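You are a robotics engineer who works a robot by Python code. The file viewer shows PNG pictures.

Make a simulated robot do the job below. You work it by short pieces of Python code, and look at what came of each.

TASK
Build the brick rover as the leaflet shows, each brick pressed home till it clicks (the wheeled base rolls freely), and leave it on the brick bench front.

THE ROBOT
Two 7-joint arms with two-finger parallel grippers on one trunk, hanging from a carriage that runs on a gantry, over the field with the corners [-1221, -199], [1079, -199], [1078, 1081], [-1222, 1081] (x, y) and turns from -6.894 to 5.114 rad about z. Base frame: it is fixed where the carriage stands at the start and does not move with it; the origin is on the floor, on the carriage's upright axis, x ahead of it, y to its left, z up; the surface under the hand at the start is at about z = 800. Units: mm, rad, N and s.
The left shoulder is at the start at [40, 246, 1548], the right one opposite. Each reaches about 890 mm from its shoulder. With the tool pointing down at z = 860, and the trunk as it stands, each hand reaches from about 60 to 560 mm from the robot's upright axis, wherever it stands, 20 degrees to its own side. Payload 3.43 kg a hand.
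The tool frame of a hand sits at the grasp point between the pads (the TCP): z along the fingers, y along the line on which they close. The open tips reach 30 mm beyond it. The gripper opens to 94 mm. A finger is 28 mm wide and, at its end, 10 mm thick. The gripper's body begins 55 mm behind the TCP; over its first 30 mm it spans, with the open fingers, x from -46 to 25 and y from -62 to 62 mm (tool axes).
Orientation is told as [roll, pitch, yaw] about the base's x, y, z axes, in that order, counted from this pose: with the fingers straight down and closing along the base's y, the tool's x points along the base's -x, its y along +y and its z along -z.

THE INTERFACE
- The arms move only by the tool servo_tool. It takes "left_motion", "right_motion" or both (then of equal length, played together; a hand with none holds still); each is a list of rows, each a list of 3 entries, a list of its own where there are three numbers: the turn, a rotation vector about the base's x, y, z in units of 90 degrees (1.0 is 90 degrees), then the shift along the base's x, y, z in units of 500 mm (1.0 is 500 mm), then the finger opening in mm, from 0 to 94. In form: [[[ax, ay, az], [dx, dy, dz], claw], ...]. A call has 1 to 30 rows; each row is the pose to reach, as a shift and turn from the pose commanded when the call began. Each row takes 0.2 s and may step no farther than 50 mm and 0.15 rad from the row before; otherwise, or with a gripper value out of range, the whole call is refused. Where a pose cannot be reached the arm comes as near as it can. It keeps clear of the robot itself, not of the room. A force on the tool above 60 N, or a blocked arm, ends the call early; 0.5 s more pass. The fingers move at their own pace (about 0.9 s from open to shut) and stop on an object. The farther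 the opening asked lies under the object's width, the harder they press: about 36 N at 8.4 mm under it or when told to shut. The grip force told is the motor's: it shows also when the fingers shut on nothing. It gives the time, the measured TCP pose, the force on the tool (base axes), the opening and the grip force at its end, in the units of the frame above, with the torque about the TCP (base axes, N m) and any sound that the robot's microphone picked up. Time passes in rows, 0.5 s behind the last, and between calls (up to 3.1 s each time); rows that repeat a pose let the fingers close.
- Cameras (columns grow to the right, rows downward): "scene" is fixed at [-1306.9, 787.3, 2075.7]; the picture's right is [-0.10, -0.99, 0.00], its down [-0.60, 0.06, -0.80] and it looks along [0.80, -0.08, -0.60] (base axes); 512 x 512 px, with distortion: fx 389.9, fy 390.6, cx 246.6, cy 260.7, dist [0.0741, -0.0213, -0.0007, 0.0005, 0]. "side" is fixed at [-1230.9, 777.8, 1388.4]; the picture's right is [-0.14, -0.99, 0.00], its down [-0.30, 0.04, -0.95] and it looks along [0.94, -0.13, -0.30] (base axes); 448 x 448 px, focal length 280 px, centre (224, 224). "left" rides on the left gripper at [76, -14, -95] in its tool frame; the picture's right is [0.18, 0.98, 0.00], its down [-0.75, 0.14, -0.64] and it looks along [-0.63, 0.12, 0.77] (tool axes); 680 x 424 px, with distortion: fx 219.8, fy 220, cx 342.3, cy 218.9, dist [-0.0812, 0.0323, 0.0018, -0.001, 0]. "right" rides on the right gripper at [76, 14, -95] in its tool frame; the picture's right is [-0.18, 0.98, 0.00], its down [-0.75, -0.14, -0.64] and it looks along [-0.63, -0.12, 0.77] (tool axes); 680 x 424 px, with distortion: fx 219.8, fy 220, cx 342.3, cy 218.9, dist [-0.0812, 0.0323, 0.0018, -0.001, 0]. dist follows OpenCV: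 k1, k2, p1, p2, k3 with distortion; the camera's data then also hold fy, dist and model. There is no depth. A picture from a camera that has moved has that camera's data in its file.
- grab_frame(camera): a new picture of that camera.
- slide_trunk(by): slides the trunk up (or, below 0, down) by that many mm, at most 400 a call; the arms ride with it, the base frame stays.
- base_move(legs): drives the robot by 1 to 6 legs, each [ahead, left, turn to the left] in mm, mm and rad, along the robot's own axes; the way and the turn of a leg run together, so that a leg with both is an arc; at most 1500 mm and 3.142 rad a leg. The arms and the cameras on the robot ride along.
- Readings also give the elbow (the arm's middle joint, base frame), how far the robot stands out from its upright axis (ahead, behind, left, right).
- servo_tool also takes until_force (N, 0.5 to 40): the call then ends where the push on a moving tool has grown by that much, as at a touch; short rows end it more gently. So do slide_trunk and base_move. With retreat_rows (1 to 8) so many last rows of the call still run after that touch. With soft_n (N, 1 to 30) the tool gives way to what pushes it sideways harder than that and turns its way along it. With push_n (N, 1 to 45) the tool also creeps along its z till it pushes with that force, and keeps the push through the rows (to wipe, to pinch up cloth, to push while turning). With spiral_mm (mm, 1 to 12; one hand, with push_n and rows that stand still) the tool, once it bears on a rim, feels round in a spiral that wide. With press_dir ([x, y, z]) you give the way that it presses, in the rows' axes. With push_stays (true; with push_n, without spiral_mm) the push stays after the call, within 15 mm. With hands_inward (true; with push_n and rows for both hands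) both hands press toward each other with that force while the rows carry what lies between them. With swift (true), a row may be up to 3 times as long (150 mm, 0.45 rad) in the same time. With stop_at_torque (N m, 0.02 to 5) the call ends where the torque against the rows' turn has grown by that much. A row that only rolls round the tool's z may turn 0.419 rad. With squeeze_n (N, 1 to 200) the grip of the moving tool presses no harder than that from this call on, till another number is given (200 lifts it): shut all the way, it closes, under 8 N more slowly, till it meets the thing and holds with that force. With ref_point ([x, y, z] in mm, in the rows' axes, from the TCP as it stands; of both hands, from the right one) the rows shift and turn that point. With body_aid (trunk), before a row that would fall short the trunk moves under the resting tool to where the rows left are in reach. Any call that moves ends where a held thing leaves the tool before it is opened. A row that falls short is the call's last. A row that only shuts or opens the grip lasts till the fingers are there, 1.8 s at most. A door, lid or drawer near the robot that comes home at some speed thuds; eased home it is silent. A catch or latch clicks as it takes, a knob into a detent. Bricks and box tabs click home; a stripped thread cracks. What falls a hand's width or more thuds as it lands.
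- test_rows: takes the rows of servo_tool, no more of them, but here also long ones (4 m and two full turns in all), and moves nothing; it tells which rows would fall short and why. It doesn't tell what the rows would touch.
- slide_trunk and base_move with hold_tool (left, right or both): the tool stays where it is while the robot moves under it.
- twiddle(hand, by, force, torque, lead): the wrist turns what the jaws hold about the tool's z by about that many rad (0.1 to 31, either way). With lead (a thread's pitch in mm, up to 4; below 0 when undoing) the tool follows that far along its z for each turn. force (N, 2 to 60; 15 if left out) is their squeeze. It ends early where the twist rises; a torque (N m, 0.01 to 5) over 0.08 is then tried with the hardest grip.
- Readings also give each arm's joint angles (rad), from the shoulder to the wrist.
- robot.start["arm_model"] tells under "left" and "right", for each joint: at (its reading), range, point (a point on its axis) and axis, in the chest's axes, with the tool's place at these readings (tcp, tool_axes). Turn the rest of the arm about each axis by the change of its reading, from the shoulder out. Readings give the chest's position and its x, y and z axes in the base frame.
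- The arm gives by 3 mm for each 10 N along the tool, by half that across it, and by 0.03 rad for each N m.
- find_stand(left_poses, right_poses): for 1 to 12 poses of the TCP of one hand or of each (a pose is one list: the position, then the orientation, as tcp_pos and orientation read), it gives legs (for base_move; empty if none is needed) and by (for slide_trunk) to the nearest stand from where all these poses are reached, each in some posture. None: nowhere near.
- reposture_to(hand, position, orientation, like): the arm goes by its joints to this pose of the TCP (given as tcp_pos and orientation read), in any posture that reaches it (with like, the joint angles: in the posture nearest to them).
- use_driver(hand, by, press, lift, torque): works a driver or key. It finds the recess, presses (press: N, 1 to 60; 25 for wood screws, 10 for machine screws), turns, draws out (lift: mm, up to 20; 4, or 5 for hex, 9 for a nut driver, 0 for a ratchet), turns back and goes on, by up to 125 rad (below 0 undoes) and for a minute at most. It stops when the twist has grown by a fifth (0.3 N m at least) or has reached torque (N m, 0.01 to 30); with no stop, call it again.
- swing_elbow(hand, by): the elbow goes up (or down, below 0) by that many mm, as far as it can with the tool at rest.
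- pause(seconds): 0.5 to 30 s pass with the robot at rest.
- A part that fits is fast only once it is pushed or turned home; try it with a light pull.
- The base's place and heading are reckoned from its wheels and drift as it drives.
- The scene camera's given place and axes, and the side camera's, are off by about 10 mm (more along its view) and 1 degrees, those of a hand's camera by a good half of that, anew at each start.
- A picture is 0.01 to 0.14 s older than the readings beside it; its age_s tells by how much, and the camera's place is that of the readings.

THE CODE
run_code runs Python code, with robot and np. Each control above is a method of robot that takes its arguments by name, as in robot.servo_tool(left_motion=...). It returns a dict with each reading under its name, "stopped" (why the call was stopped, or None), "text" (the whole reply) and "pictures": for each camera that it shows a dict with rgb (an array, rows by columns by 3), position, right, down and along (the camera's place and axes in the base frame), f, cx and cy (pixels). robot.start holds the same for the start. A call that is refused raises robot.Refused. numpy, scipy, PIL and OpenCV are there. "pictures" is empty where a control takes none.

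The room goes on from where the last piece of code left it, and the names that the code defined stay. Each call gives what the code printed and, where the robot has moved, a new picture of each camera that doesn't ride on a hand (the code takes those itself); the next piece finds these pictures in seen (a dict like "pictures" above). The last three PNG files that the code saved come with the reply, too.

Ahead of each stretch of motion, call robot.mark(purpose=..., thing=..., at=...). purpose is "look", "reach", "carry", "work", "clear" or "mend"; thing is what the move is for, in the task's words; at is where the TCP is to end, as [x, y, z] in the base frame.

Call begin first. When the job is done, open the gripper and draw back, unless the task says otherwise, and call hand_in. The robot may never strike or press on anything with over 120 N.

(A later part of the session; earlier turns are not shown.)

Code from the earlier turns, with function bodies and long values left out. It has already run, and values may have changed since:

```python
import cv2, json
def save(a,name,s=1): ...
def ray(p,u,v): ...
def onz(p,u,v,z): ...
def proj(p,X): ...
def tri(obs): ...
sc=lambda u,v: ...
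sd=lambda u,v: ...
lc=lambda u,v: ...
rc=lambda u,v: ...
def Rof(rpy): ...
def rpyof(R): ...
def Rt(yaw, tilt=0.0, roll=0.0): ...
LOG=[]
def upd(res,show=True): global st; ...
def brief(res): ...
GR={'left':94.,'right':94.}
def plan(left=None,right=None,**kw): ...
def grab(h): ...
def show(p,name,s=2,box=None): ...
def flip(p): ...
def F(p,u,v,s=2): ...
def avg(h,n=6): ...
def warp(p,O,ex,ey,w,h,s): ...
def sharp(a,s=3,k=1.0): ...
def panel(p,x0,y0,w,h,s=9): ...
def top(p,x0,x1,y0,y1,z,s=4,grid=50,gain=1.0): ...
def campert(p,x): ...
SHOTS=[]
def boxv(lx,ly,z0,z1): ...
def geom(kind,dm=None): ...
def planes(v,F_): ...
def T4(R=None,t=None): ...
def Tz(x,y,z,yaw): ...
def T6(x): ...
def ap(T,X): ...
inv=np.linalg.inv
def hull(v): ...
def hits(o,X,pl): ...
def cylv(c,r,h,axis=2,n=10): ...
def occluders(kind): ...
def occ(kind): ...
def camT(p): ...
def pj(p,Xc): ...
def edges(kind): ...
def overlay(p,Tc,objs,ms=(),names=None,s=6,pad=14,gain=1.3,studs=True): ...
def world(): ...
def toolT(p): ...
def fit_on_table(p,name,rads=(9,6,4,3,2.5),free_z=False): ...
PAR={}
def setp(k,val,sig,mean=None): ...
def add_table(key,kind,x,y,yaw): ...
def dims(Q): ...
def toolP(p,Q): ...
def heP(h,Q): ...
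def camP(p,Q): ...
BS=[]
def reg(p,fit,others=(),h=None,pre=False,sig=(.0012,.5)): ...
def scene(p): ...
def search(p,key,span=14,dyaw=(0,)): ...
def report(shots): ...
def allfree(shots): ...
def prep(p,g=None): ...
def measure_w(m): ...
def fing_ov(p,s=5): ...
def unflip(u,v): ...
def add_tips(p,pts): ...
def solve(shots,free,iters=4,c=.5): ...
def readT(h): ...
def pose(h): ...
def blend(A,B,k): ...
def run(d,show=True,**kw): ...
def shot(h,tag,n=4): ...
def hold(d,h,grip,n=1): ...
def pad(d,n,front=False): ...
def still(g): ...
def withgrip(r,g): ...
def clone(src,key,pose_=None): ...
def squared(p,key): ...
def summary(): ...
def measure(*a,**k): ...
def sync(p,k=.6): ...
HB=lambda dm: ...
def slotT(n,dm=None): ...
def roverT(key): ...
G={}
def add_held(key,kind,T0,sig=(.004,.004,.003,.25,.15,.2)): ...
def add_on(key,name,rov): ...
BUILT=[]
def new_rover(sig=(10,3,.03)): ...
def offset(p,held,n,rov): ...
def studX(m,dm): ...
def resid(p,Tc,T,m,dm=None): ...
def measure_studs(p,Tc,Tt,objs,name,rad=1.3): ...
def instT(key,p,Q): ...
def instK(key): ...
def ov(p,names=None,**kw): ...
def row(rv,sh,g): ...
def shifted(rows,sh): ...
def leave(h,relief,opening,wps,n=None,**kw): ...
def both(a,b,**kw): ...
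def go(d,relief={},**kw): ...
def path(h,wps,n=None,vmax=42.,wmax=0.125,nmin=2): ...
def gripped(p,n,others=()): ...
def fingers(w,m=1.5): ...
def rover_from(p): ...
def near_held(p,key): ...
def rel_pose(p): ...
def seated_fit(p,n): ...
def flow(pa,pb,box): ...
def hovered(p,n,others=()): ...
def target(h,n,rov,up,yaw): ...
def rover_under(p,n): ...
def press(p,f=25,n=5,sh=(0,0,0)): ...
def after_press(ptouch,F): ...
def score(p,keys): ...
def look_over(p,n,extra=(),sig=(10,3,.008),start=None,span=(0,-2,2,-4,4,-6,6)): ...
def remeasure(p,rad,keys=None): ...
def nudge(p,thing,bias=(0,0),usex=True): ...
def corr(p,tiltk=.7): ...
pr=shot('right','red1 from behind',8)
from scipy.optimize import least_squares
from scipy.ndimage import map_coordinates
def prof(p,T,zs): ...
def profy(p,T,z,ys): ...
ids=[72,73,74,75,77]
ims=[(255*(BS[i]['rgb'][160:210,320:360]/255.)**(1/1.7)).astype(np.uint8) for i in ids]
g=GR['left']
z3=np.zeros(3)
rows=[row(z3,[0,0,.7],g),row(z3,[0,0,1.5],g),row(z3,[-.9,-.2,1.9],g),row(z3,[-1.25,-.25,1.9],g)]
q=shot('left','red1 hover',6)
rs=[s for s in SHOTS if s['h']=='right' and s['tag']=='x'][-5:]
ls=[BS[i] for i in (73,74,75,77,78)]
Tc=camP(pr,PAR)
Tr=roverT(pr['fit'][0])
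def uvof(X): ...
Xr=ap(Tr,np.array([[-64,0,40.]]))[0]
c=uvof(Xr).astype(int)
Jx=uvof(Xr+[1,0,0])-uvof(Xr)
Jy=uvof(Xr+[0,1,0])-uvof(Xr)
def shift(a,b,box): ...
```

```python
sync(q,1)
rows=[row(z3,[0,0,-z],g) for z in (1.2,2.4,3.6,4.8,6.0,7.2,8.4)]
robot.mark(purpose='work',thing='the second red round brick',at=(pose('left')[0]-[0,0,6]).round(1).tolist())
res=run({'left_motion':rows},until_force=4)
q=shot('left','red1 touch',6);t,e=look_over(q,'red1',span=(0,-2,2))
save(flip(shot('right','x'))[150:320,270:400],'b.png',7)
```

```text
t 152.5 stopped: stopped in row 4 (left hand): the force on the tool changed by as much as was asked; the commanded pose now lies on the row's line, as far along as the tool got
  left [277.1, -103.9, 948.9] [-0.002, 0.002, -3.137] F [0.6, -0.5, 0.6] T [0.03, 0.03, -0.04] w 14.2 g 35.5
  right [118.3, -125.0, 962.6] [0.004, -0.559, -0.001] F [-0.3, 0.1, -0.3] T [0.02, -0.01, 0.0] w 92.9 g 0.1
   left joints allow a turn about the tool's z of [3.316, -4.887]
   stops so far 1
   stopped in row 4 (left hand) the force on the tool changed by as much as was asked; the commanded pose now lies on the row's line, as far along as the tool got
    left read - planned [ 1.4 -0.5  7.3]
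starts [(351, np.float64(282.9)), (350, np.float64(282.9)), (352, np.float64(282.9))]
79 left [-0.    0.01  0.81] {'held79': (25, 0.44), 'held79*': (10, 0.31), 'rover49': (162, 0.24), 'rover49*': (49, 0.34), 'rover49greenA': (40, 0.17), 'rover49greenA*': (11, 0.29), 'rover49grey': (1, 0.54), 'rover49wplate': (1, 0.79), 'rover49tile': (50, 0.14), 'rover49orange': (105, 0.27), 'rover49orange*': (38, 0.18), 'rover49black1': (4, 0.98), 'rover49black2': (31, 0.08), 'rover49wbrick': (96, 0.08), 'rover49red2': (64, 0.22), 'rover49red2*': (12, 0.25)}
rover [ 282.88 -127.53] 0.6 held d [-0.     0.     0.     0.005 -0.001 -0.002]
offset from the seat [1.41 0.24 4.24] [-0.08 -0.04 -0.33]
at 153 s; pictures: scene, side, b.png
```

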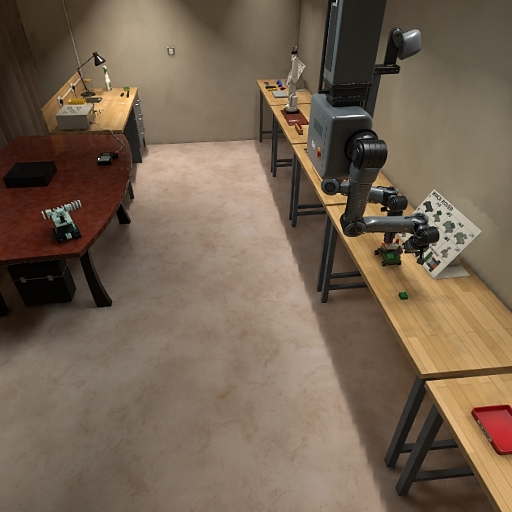

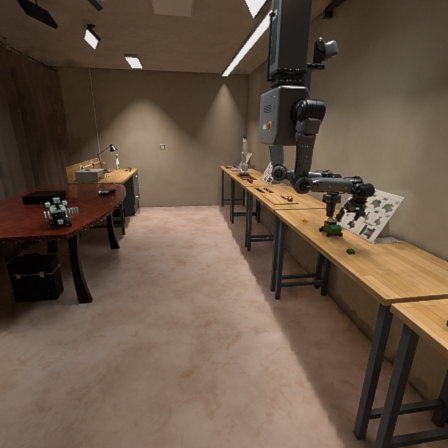

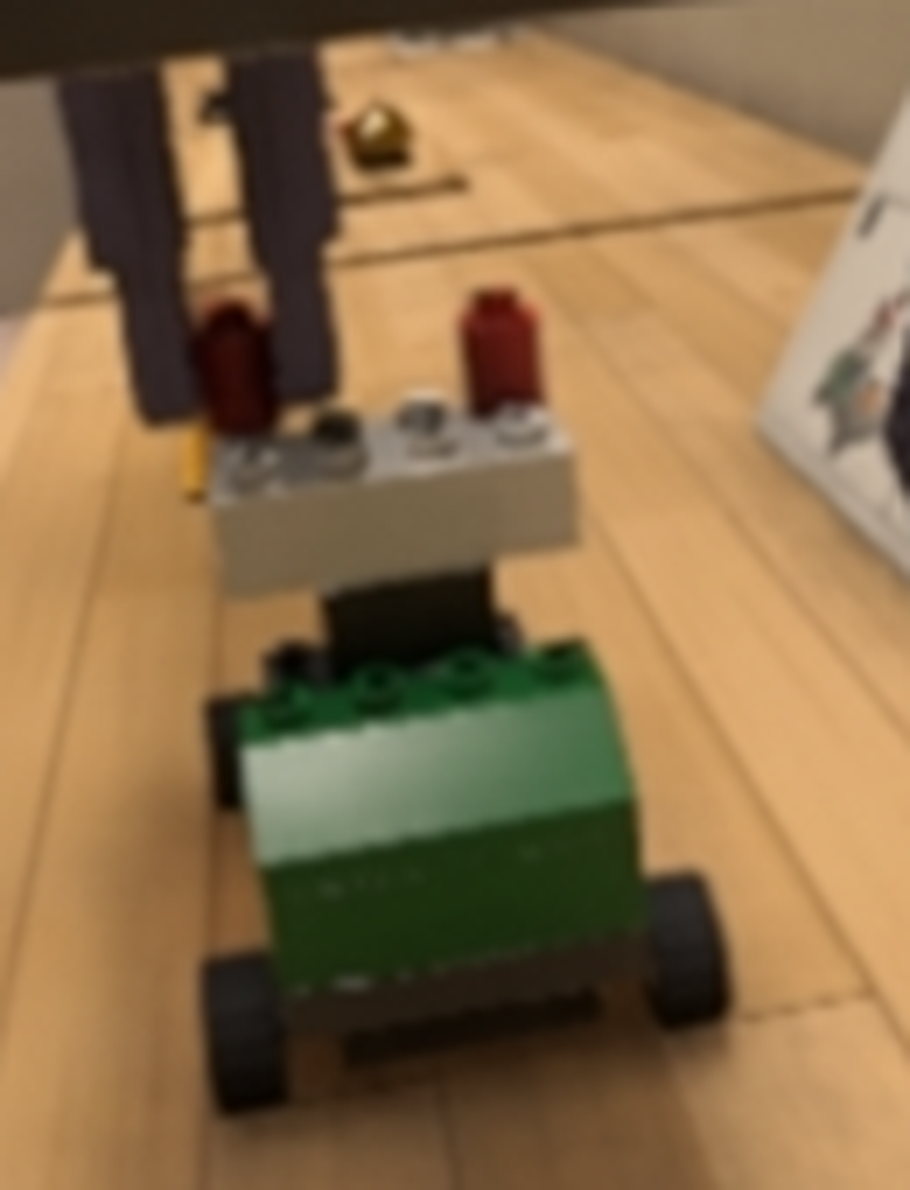

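```python
sync(q,1)
rows=[row(z3,[-.2,0,.7],g),row(z3,[-1.5,-.2,.7],g)]
robot.mark(purpose='mend',thing='the second red round brick',at=(pose('left')[0]+[-1.5,-.2,.7]).round(1).tolist())
res=run({'left_motion':rows})
q=shot('left','red1 hover',6);t,e=look_over(q,'red1',span=(0,-2,2))
def rover_moved():
    s=shot('right','x');return np.linalg.solve(np.c_[Jx,Jy],shift(pr,s,(c[1]-30,c[1]+5,c[0]-42,c[0]+42))).round(2),s
print('before',np.linalg.solve(np.c_[Jx,Jy],shift(pr,[s for s in SHOTS if s['h']=='right'][-1],(c[1]-30,c[1]+5,c[0]-42,c[0]+42))).round(2))
m,s=rover_moved();print('now',m)
```

```text
t 153.1 stopped: None
  left [275.0, -103.7, 950.1] [-0.002, 0.002, -3.137] F [0.2, -0.3, 0.4] T [-0.01, 0.04, -0.02] w 14.2 g 35.4
  right [118.1, -124.9, 962.5] [0.004, -0.559, -0.001] F [0.5, 0.0, 0.2] T [0.02, -0.01, -0.03] w 92.9 g 0.1
   left joints allow a turn about the tool's z of [3.316, -4.887]
   stops so far 1
    left read - planned [-1.  -0.2  1.4]
starts [(360, np.float64(282.0)), (361, np.float64(282.0)), (129, np.float64(284.5))]
80 left [ 0.   -0.02  0.6 ] {'held80': (25, 0.14), 'held80*': (8, 0.22), 'rover50': (165, 0.28), 'rover50*': (57, 0.27), 'rover50greenA': (45, 0.23), 'rover50greenA*': (6, 0.17), 'rover50grey': (1, 0.37), 'rover50tile': (50, 0.13), 'rover50orange': (115, 0.18), 'rover50orange*': (38, 0.2), 'rover50black1': (8, 0.56), 'rover50black2': (36, 0.12), 'rover50wbrick': (103, 0.09), 'rover50red2': (63, 0.22), 'rover50red2*': (13, 0.16)}
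rover [ 281.97 -128.3 ] 0.49 held d [ 0.     0.     0.     0.003 -0.001 -0.002]
offset from the seat [0.25 0.46 5.06] [-0.11 -0.07 -0.24]
before [-1.33 -0.09]
now [-1.21 -0.19]
at 153 s; pictures: scene, side
```

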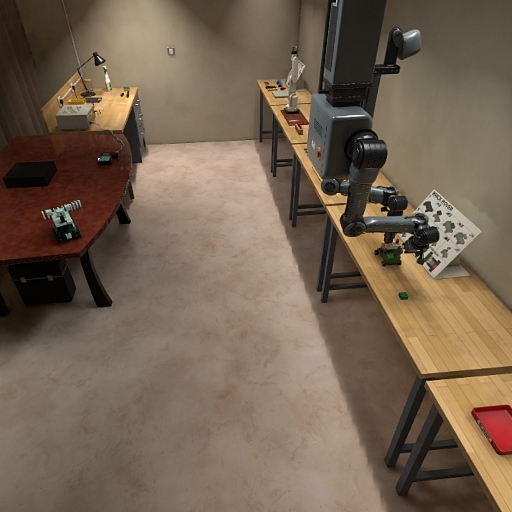

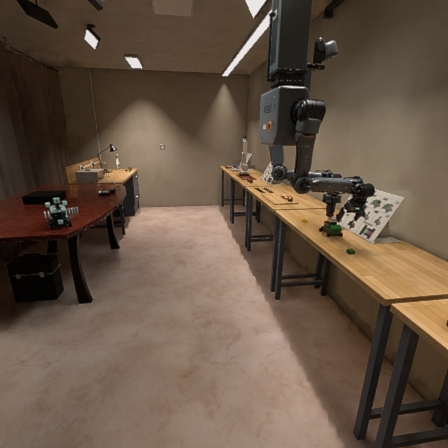

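```python
sync(q,1)
rows=[row(z3,[-.6,-.3,-z],g) for z in (.3,1.5,2.9)]
robot.mark(purpose='work',thing='the second red round brick',at=(pose('left')[0]+[-.6,-.3,-2.9]).round(1).tolist())
res=run({'left_motion':rows})
q=shot('left','red1 touch',6);t,e=look_over(q,'red1',span=(0,-2,2))
m,s=rover_moved();print('rover',m)
save(flip(s)[150:320,270:400],'b.png',7)
```

```text
t 154.0 stopped: None
  left [274.1, -106.1, 948.5] [-0.004, 0.0, -3.137] F [-0.4, 2.9, 8.6] T [0.16, 0.01, 0.01] w 14.2 g 35.7
  right [118.1, -124.7, 962.4] [0.004, -0.559, -0.001] F [-0.2, 0.2, 0.0] T [0.03, 0.06, 0.02] w 92.9 g 0.2
   left joints allow a turn about the tool's z of [3.316, -4.887]
   stops so far 1
    left read - planned [-0.7 -2.   2.5]
starts [(386, np.float64(282.1)), (386, np.float64(282.1)), (388, np.float64(282.1))]
81 left [-0.    0.01  0.27] {'held81': (25, 0.42), 'held81*': (3, 0.19), 'rover51': (176, 0.19), 'rover51*': (64, 0.4), 'rover51greenA': (39, 0.24), 'rover51greenA*': (6, 0.33), 'rover51grey': (4, 0.29), 'rover51tile': (52, 0.16), 'rover51orange': (120, 0.25), 'rover51orange*': (38, 0.17), 'rover51black1': (4, 0.77), 'rover51black2': (33, 0.11), 'rover51wbrick': (111, 0.09), 'rover51red2': (66, 0.2), 'rover51red2*': (12, 0.19)}
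rover [ 282.12 -127.89] 0.53 held d [-0.     0.     0.     0.006  0.001 -0.003]
offset from the seat [-0.82 -0.72  4.02] [-0.03 -0.02 -0.31]
rover [-1.71 -0.53]
at 154 s; pictures: scene, side, b.png
```

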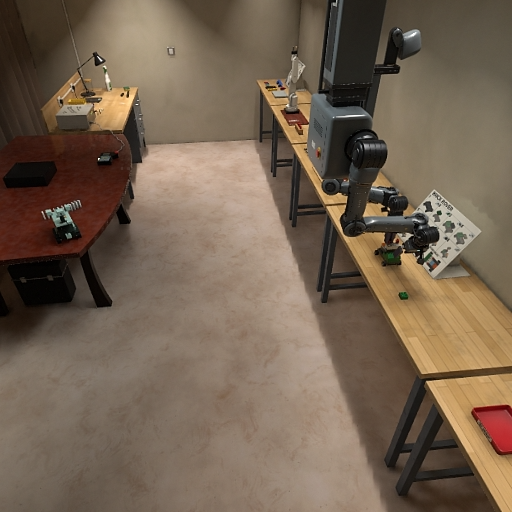

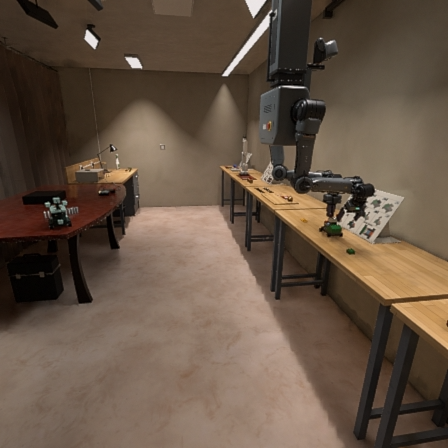

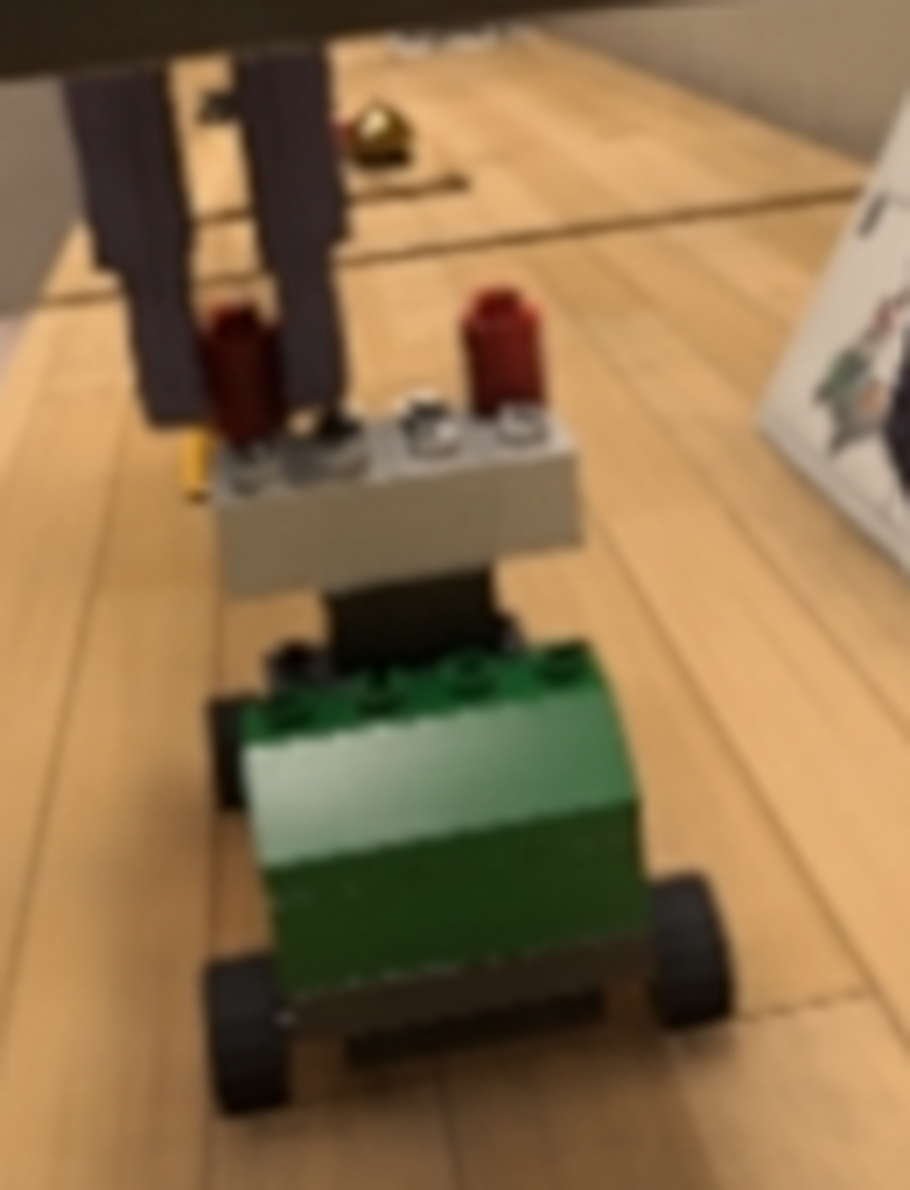

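```python
rows=[row(z3,[0,0,z],g) for z in (1.2,2.4)]
robot.mark(purpose='mend',thing='the second red round brick',at=(pose('left')[0]+[0,0,1]).round(1).tolist())
res=run({'left_motion':rows})
q=shot('left','red1 hover',6);t,e=look_over(q,'red1',span=(0,-2,2))
m,s=rover_moved();print('rover',m)
```

```text
t 154.8 stopped: None
  left [274.1, -104.6, 948.0] [-0.002, 0.0, -3.137] F [0.2, -1.2, -0.1] T [0.03, -0.04, -0.01] w 14.2 g 36.0
  right [118.3, -125.0, 962.6] [0.004, -0.559, -0.001] F [-0.4, -0.3, -0.8] T [-0.04, 0.0, 0.0] w 92.9 g 0.1
   left joints allow a turn about the tool's z of [3.316, -4.887]
   stops so far 1
    left read - planned [ 0.   1.5 -2.9]
starts [(384, np.float64(282.3)), (384, np.float64(282.3)), (384, np.float64(282.3))]
82 left [-0.    0.01  0.3 ] {'held82': (25, 0.12), 'held82*': (5, 0.62), 'rover52': (170, 0.23), 'rover52*': (54, 0.31), 'rover52greenA': (45, 0.3), 'rover52greenA*': (8, 0.37), 'rover52grey': (4, 0.11), 'rover52tile': (51, 0.11), 'rover52orange': (118, 0.22), 'rover52orange*': (38, 0.16), 'rover52black1': (2, 0.72), 'rover52black2': (31, 0.11), 'rover52wbrick': (103, 0.08), 'rover52red2': (64, 0.19), 'rover52red2*': (11, 0.25)}
rover [ 282.35 -127.7 ] 0.5 held d [-0.  0.  0.  0. -0. -0.]
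offset from the seat [-0.39 -0.81  4.05] [-0.05 -0.02 -0.19]
rover [-1.81 -0.09]
at 155 s; pictures: scene, side
```

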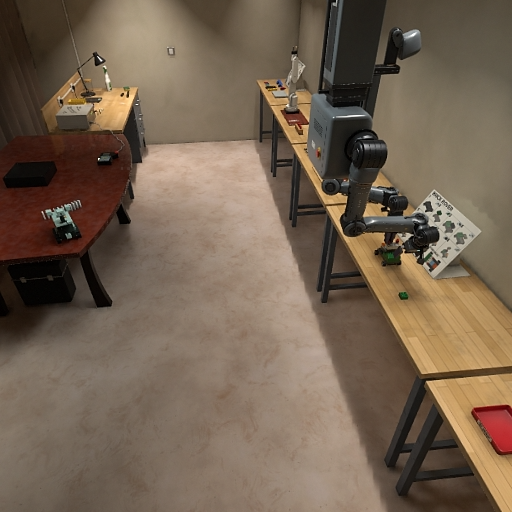

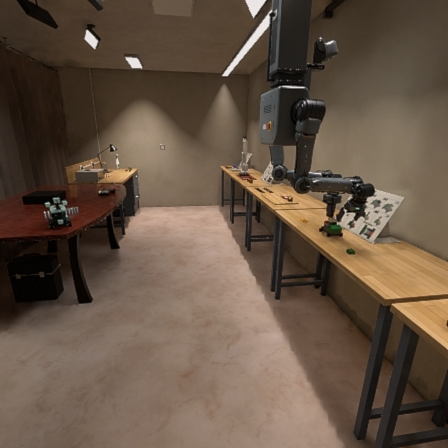

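```python
rows=[row(z3,[.5,.7,.1],g),row(z3,[.5,.7,-.4],g)]
robot.mark(purpose='work',thing='the second red round brick',at=(pose('left')[0]+[.5,.7,-.4]).round(1).tolist())
res=run({'left_motion':rows})
q=shot('left','red1 hover',6);t,e=look_over(q,'red1',span=(0,-2,2))
m,s=rover_moved();print('rover',m)
```

```text
t 155.3 stopped: None
  left [275.4, -103.7, 947.8] [-0.002, 0.002, -3.137] F [0.0, -0.3, -0.2] T [0.0, -0.01, 0.0] w 14.2 g 35.9
  right [118.2, -124.8, 962.5] [0.004, -0.559, -0.001] F [-0.7, 0.1, 0.0] T [-0.04, 0.0, -0.02] w 92.9 g 0.1
   left joints allow a turn about the tool's z of [3.316, -4.887]
   stops so far 1
    left read - planned [0.8 0.2 0.2]
starts [(369, np.float64(282.6)), (369, np.float64(282.6)), (369, np.float64(282.6))]
83 left [-0.    0.    0.05] {'held83': (25, 0.09), 'held83*': (7, 0.44), 'rover53': (165, 0.18), 'rover53*': (59, 0.27), 'rover53greenA': (44, 0.33), 'rover53greenA*': (6, 0.39), 'rover53grey': (1, 0.12), 'rover53wplate': (1, 0.01), 'rover53tile': (51, 0.19), 'rover53orange': (112, 0.26), 'rover53orange*': (37, 0.19), 'rover53black1': (5, 0.93), 'rover53black2': (32, 0.09), 'rover53wbrick': (103, 0.08), 'rover53red2': (67, 0.18), 'rover53red2*': (13, 0.14)}
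rover [ 282.62 -127.55] 0.46 held d [-0.     0.     0.     0.002 -0.    -0.001]
offset from the seat [-0.28  0.39  3.89] [-0.06 -0.03 -0.22]
rover [-1.49 -0.3 ]
at 155 s; pictures: scene, side
```

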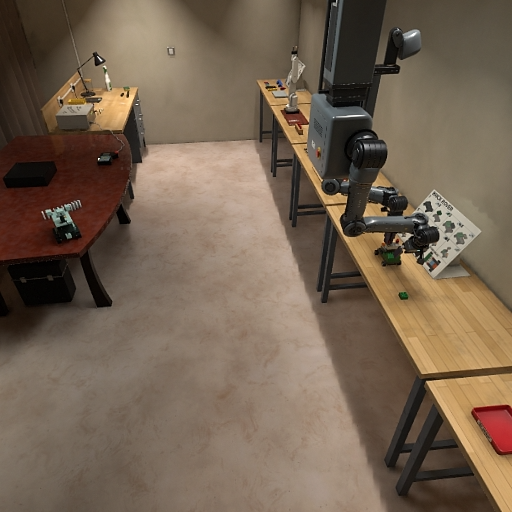

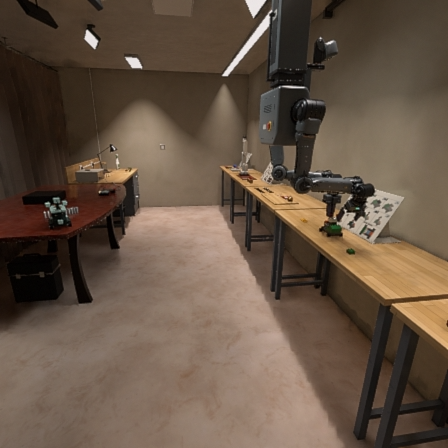

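```python
rows=[row(z3,[.3,-.1,-.4],g),row(z3,[.3,-.1,-1.3],g)]
robot.mark(purpose='work',thing='the second red round brick',at=(pose('left')[0]+[.3,-.1,-1.3]).round(1).tolist())
res=run({'left_motion':rows})
q=shot('left','red1 touch',6);t,e=look_over(q,'red1',span=(0,-2,2))
m,s=rover_moved();print('rover',m)
```

```text
t 155.8 stopped: None
  left [276.0, -103.4, 947.2] [-0.002, 0.0, -3.137] F [-0.4, -0.3, 2.5] T [0.01, 0.01, 0.01] w 14.2 g 36.1
  right [118.2, -124.9, 962.5] [0.004, -0.559, -0.001] F [0.1, 0.0, 0.1] T [-0.03, -0.02, -0.02] w 92.9 g 0.0
   left joints allow a turn about the tool's z of [3.316, -4.887]
   stops so far 1
    left read - planned [0.9 0.5 0.8]
starts [(359, np.float64(282.1)), (359, np.float64(282.1)), (312, np.float64(282.3))]
84 left [ 0.   -0.01  0.38] {'held84': (23, 0.26), 'held84*': (8, 0.4), 'rover54': (166, 0.3), 'rover54*': (48, 0.29), 'rover54greenA': (46, 0.23), 'rover54greenA*': (9, 0.31), 'rover54grey': (1, 0.35), 'rover54wplate': (1, 0.68), 'rover54tile': (51, 0.19), 'rover54orange': (110, 0.25), 'rover54orange*': (37, 0.18), 'rover54black1': (5, 0.31), 'rover54black2': (32, 0.09), 'rover54wbrick': (100, 0.08), 'rover54red2': (67, 0.19), 'rover54red2*': (12, 0.19)}
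rover [ 282.14 -127.98] 0.44 held d [-0.  0.  0.  0. -0. -0.]
offset from the seat [-0.01 -0.06  3.08] [-0.05  0.03 -0.11]
rover [-1.09  0.02]
at 156 s; pictures: scene, side
```

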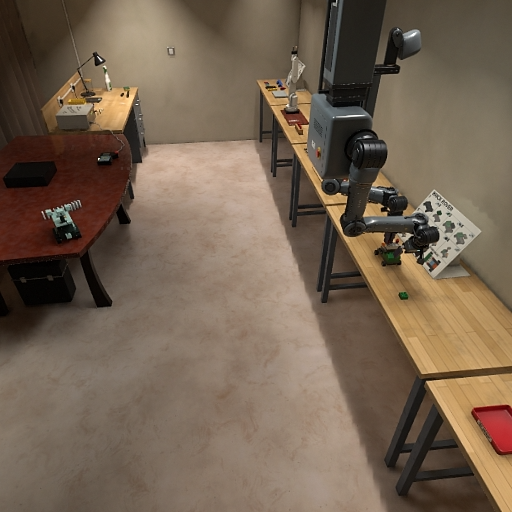

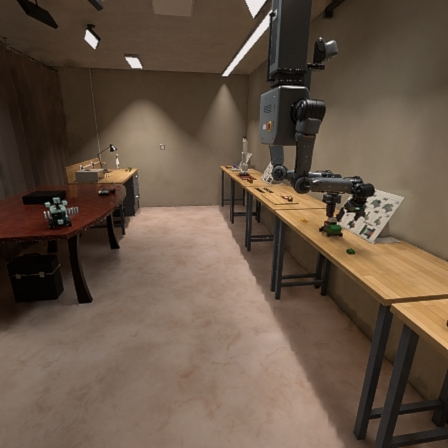

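```python
robot.mark(purpose='work',thing='the second red round brick',at=(pose('left')[0]-[0,0,3]).round(1).tolist())
q2,res=press(q,f=9)
print(res['text'][-700:])
m,s=rover_moved();print('rover',m)
save(flip(s)[150:320,270:400],'b.png',7)
```

```text
t 157.1 stopped: None
  left [276.1, -104.1, 944.0] [-0.003, -0.003, -3.136] F [-0.8, 2.7, 9.1] T [0.2, 0.01, 0.0] w 14.2 g 35.8
  right [118.2, -124.8, 962.4] [0.004, -0.559, -0.001] F [-0.4, -0.6, -1.0] T [0.01, 0.0, -0.02] w 92.9 g 0.2
   left_mean force [0.02, 1.83, 4.93]
   right_mean force [0.02, 0.09, -0.2]
   left joints allow a turn about the tool's z of [3.316, -5.061]
   heard click
   stops so far 1
    left read - planned [ 0.8 -0.3 -2.6]
starts [(369, np.float64(282.2)), (369, np.float64(282.2)), (370, np.float64(282.2)), (93, np.float64(278.8)), (153, np.float64(285.6)), (88, np.float64(276.9)), (115, np.float64(286.8))]
85 left [0.   0.02 0.59] {'held85': (25, 0.51), 'held85*': (4, 0.44), 'rover55': (165, 0.32), 'rover55*': (57, 0.34), 'rover55greenA': (41, 0.26), 'rover55greenA*': (8, 0.71), 'rover55grey': (1, 0.27), 'rover55wplate': (1, 0.53), 'rover55tile': (51, 0.12), 'rover55orange': (115, 0.25), 'rover55orange*': (38, 0.18), 'rover55black1': (1, 0.71), 'rover55black2': (31, 0.09), 'rover55wbrick': (99, 0.11), 'rover55red2': (67, 0.12), 'rover55red2*': (13, 0.2)}
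rover [ 282.17 -127.48] 0.39 held d [-0.     0.     0.     0.008  0.    -0.004]
offset from the seat [ 0.06 -0.04 -0.06] [ 0.07  0.17 -0.17]
 [500.4, 149.6, 1153.6]
right_tcp_pos: [118.2, -124.8, 962.4]
right_orientation: [0.004, -0.559, -0.001]
right_wrist_force: [-0.4, -0.6, -1.0]
right_mean force: [0.02, 0.09, -0.2]
right_ft_torque: [0.01, 0.0, -0.02]
right_grip_width: 92.9
right_grip_force: 0.2
right_joint angles: [-0.051, -0.194, 0.061, 1.686, 1.335, -1.951, -2.964]
right_elbow: [113.7, 173.5, 1153.4]
left joints allow a turn about the tool's z of: [3.316, -5.061]
trunk travel left (down, up): [-721.0, 60.0]
robot x, y, heading: [297.1, 227.7, -1.566]
stands out: [412.0, 94.0, 308.0, 335.0]
chest position: [294.6, 224.1, 1487.4]
chest axes: [[0.001, -1.0, 0.0], [1.0, 0.001, 0.0], [0.0, 0.0, 1.0]]
heard: click
stops so far: 1
rover [-2.03 -0.04]
at 157 s; pictures: scene, side, b.png
```

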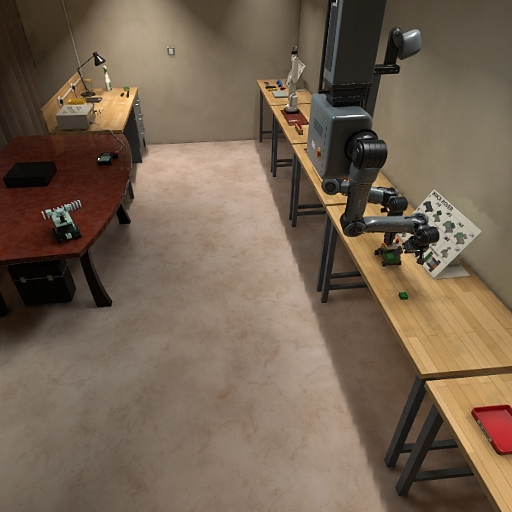

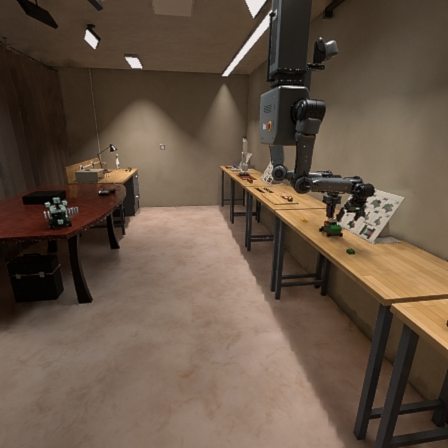

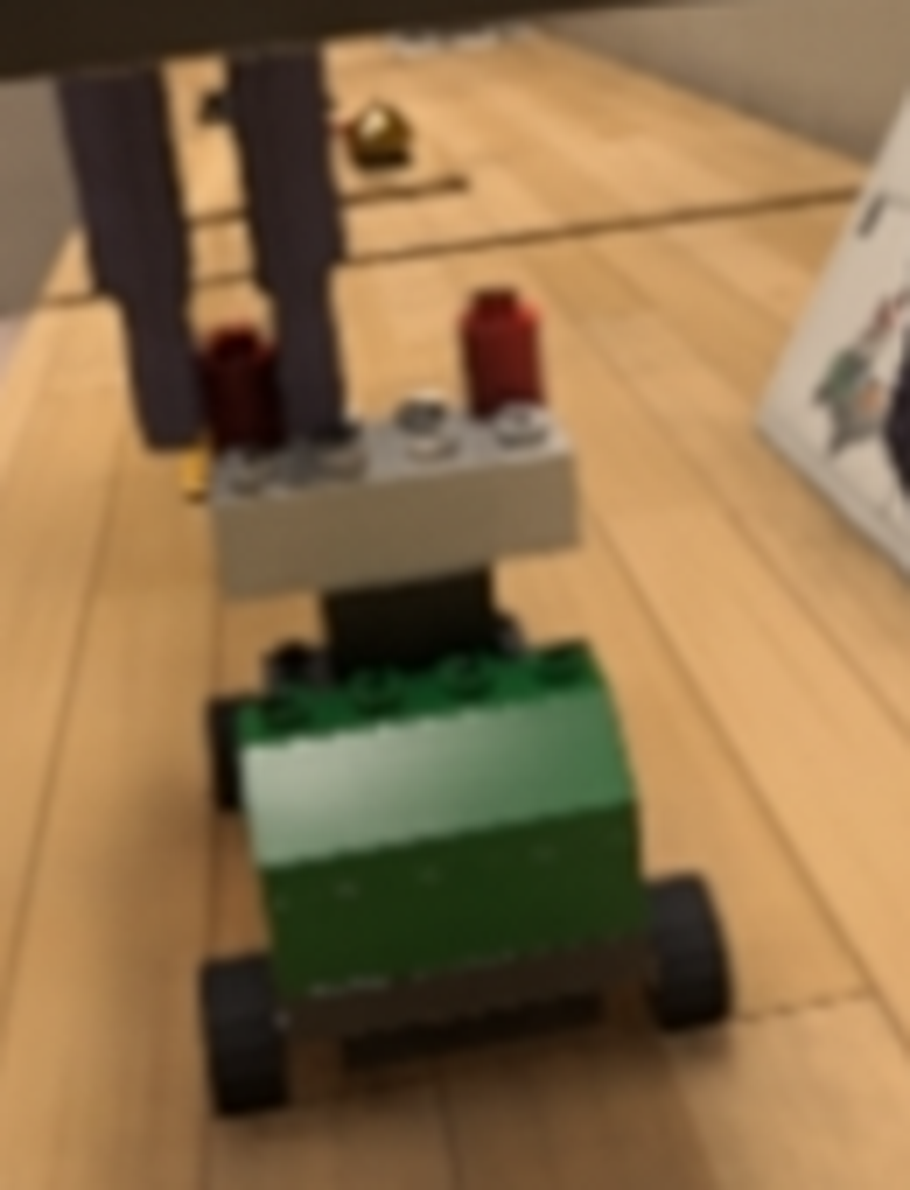

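```python
BUILT.append('red1');rel=after_press(q,8.3);print(rel)
pl0,_=pose('left');end=np.array([445.,-95,985])
pre,dl=leave('left',rel,28,[(pl0+[0,0,30],None,28),(pl0+[45,3,48],None,60),(end,None,94)],vmax=34)
for r in pre+dl: print((pl0+np.array(r[1])*500).round(1),r[2])
print(robot.test_rows(left_motion=pre+dl)['text'])
```

```text
3.2
[ 275.4 -104.1  947. ] 0.0
[ 275.4 -104.1  947. ] 28.0
[ 275.4 -104.1  960.9] 28.0
[ 283.3 -103.5  980.2] 33.6250160813483
[ 311.9 -101.6  991.6] 53.94076176473646
[ 342.  -100.   993.8] 65.8886671617894
[372.7 -98.5 992.1] 74.28010980006123
[403.5 -97.  990.5] 82.67155243833304
[426.6 -95.9 989.2] 88.96513441703691
[440.4 -95.2 988.5] 92.74128360425922
[445.  -95.  988.2] 94.0
every row is in reach
at 157 s; pictures: scene, side
```

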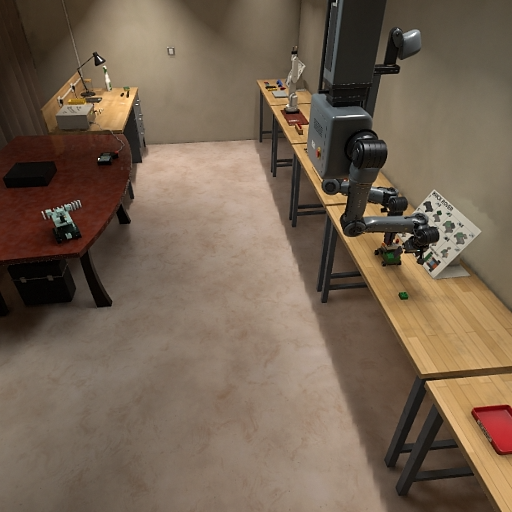

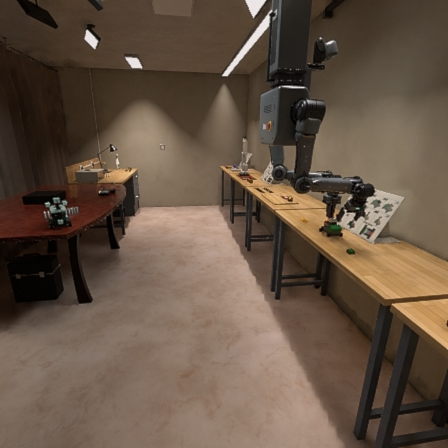

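```python
robot.mark(purpose='clear',thing='the brick rover',at=end.tolist())
res=go({'left_motion':pre+dl},{'left':rel})
fl=shot('left','final',8);fr_=shot('right','final',8)
save(flip(fl),'a.png',2)
save(flip(fr_),'b.png',2)
```

```text
t 160.9 stopped: None
  left [445.3, -94.1, 985.9] [0.001, -0.004, -3.131] F [-0.6, 0.1, -0.1] T [0.05, 0.01, -0.01] w 93.4 g 0.1
  right [118.3, -125.0, 962.6] [0.004, -0.559, -0.001] F [0.2, 0.1, 0.4] T [-0.01, -0.02, -0.01] w 92.9 g 0.0
   left joints allow a turn about the tool's z of [1.047, -4.887]
   stops so far 1
    left read - planned [0.3 0.9 0.9]
at 161 s; pictures: scene, side, a.png, b.png
```

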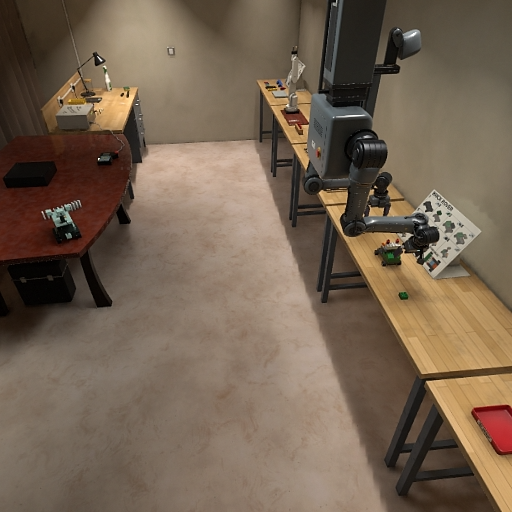

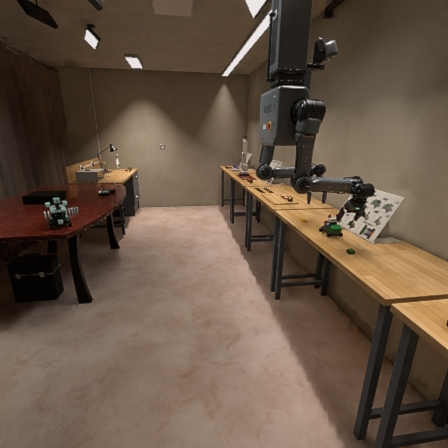

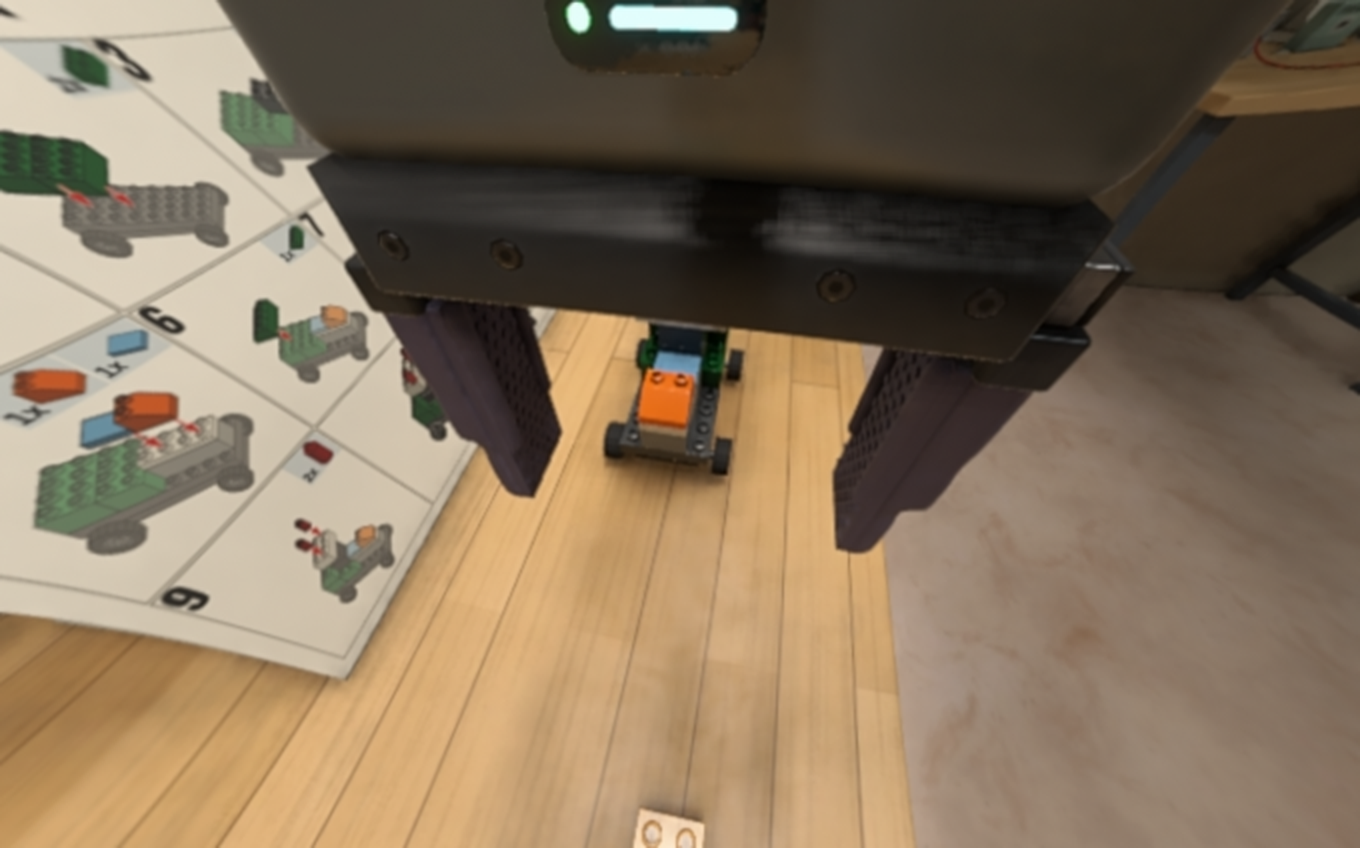

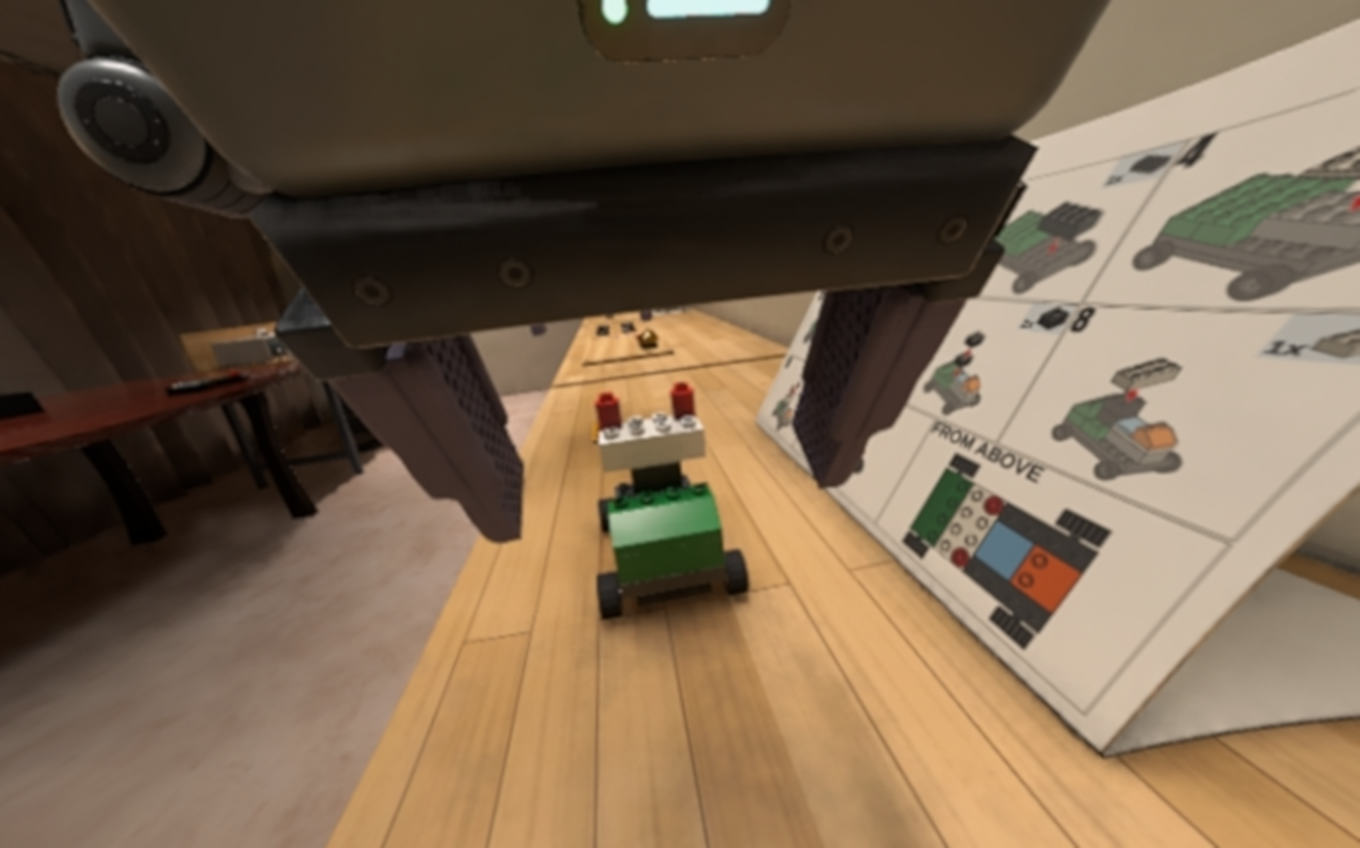

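```python
print(type(LOG),len(LOG))
import re
for i,l_ in enumerate(LOG):
    tx=l_['text'] if isinstance(l_,dict) else str(l_)
    if 'heard' in tx:
        print(i,re.findall(r'time[^\n]*',tx)[:1],re.findall(r'heard[^\n]*',tx),re.findall(r'(?:left|right)_(?:tcp_pos|wrist_force|grip_width)[^\n]*',tx))
rov,keys=new_rover((5,2,.008))
reg(fl,keys);reg(fr_,keys,sig=(.003,1.2))
for rad in (4,3,2.5,2.0):
    for p_ in (fl,fr_): remeasure(p_,rad)
    solve([fl,fr_],['o'+rov,'s%d'%fl['id'],'s%d'%fr_['id']],3)
report([fl,fr_]);print(PAR['o'+rov])
save(ov(fr_,[k for k in keys if k[len(rov):] in ('gslope','black2','wbrick','red1','red2')],s=8,studs=False),'a.png')
save(np.hstack([flip(fl)[150:250,290:390],flip(fr_)[185:315,285:385][::1][:100]]),'b.png',8)
```

```text
<class 'list'> 70
10 [] ['heard: click'] ['left_tcp_pos: [684.8, -118.9, 833.6]', 'left_wrist_force: [-0.6, -0.3, 0.6]', 'left_grip_width: 63.1', 'right_tcp_pos: [231.3, -128.7, 865.1]', 'right_wrist_force: [0.3, 7.9, 26.3]', 'right_grip_width: 63.0']
15 [] ['heard: click'] ['left_tcp_pos: [259.2, -129.3, 865.3]', 'left_wrist_force: [-0.4, 5.8, 26.3]', 'left_grip_width: 63.1', 'right_tcp_pos: [-21.9, -263.7, 866.6]', 'right_wrist_force: [0.0, 0.7, 0.9]', 'right_grip_width: 46.1']
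24 [] ['heard: click'] ['left_tcp_pos: [755.5, -144.2, 862.8]', 'left_wrist_force: [0.1, -0.4, -0.6]', 'left_grip_width: 45.8', 'right_tcp_pos: [313.9, -128.3, 884.0]', 'right_wrist_force: [-0.3, -0.1, -0.2]', 'right_grip_width: 30.6']
27 [] ['heard: click'] ['left_tcp_pos: [755.4, -144.1, 862.5]', 'left_wrist_force: [-0.4, -1.1, 0.8]', 'left_grip_width: 45.8', 'right_tcp_pos: [316.5, -128.4, 881.5]', 'right_wrist_force: [-0.7, 8.6, 26.0]', 'right_grip_width: 30.6']
31 [] ['heard: click'] ['left_tcp_pos: [297.1, -129.1, 887.2]', 'left_wrist_force: [-1.1, 7.7, 19.8]', 'left_grip_width: 30.5', 'right_tcp_pos: [-169.2, -32.5, 833.3]', 'right_wrist_force: [0.8, 0.1, 0.8]', 'right_grip_width: 62.6']
35 [] ['heard: click'] ['left_tcp_pos: [332.4, -128.6, 893.1]', 'left_wrist_force: [-0.2, 4.7, 20.8]', 'left_grip_width: 30.5', 'right_tcp_pos: [-169.1, -32.8, 833.3]', 'right_wrist_force: [0.8, 0.6, 0.1]', 'right_grip_width: 62.6']
38 [] ['heard: click'] ['left_tcp_pos: [586.8, -3.5, 871.4]', 'left_wrist_force: [0.0, -0.4, 0.2]', 'left_grip_width: 32.5', 'right_tcp_pos: [237.9, -128.9, 883.7]', 'right_wrist_force: [0.0, 8.9, 25.4]', 'right_grip_width: 62.6']
44 [] ['heard: click'] ['left_tcp_pos: [586.3, -3.6, 837.2]', 'left_wrist_force: [0.1, 0.9, 1.3]', 'left_grip_width: 14.2', 'right_tcp_pos: [270.2, -129.4, 888.1]', 'right_wrist_force: [0.3, 6.4, 20.1]', 'right_grip_width: 30.3']
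48 [] ['heard: click'] ['left_tcp_pos: [586.3, -3.7, 837.2]', 'left_wrist_force: [0.2, 0.7, 2.0]', 'left_grip_width: 14.2', 'right_tcp_pos: [270.4, -128.7, 907.6]', 'right_wrist_force: [0.2, 5.0, 20.0]', 'right_grip_width: 30.3']
52 [] ['heard: click'] ['left_tcp_pos: [586.3, -3.6, 837.2]', 'left_wrist_force: [0.2, 1.0, 1.9]', 'left_grip_width: 14.2', 'right_tcp_pos: [270.2, -128.7, 923.7]', 'right_wrist_force: [-0.5, 6.5, 20.6]', 'right_grip_width: 62.9']
55 [] ['heard: click'] ['left_tcp_pos: [274.0, -152.8, 946.1]', 'left_wrist_force: [0.5, 2.6, 8.0]', 'left_grip_width: 14.2', 'right_tcp_pos: [118.3, -124.9, 962.4]', 'right_wrist_force: [-0.3, 0.0, 0.5]', 'right_grip_width: 92.9']
68 [] ['heard: click'] ['left_tcp_pos: [276.1, -104.1, 944.0]', 'left_wrist_force: [-0.8, 2.7, 9.1]', 'left_grip_width: 14.2', 'right_tcp_pos: [118.2, -124.8, 962.4]', 'right_wrist_force: [-0.4, -0.6, -1.0]', 'right_grip_width: 92.9']
86 left [ 0.01  0.17 -0.62] {'rover56': (84, 0.3), 'rover56greenA': (18, 0.56), 'rover56grey': (17, 0.11), 'rover56wplate': (3, 0.24), 'rover56tile': (19, 0.18), 'rover56orange': (39, 0.19), 'rover56black1': (9, 0.3), 'rover56black2': (7, 0.32)}
87 right [0.87 0.61 1.11] {'rover56': (48, 0.36), 'rover56greenB': (59, 0.45), 'rover56gslope': (113, 0.21), 'rover56black1': (3, 0.06), 'rover56black2': (27, 0.13), 'rover56wbrick': (95, 0.21), 'rover56red2': (35, 0.34), 'rover56red1': (37, 0.36)}
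[ 2.82808278e+02 -1.26925938e+02  7.15171594e-03]
at 161 s; pictures: a.png, b.png
```

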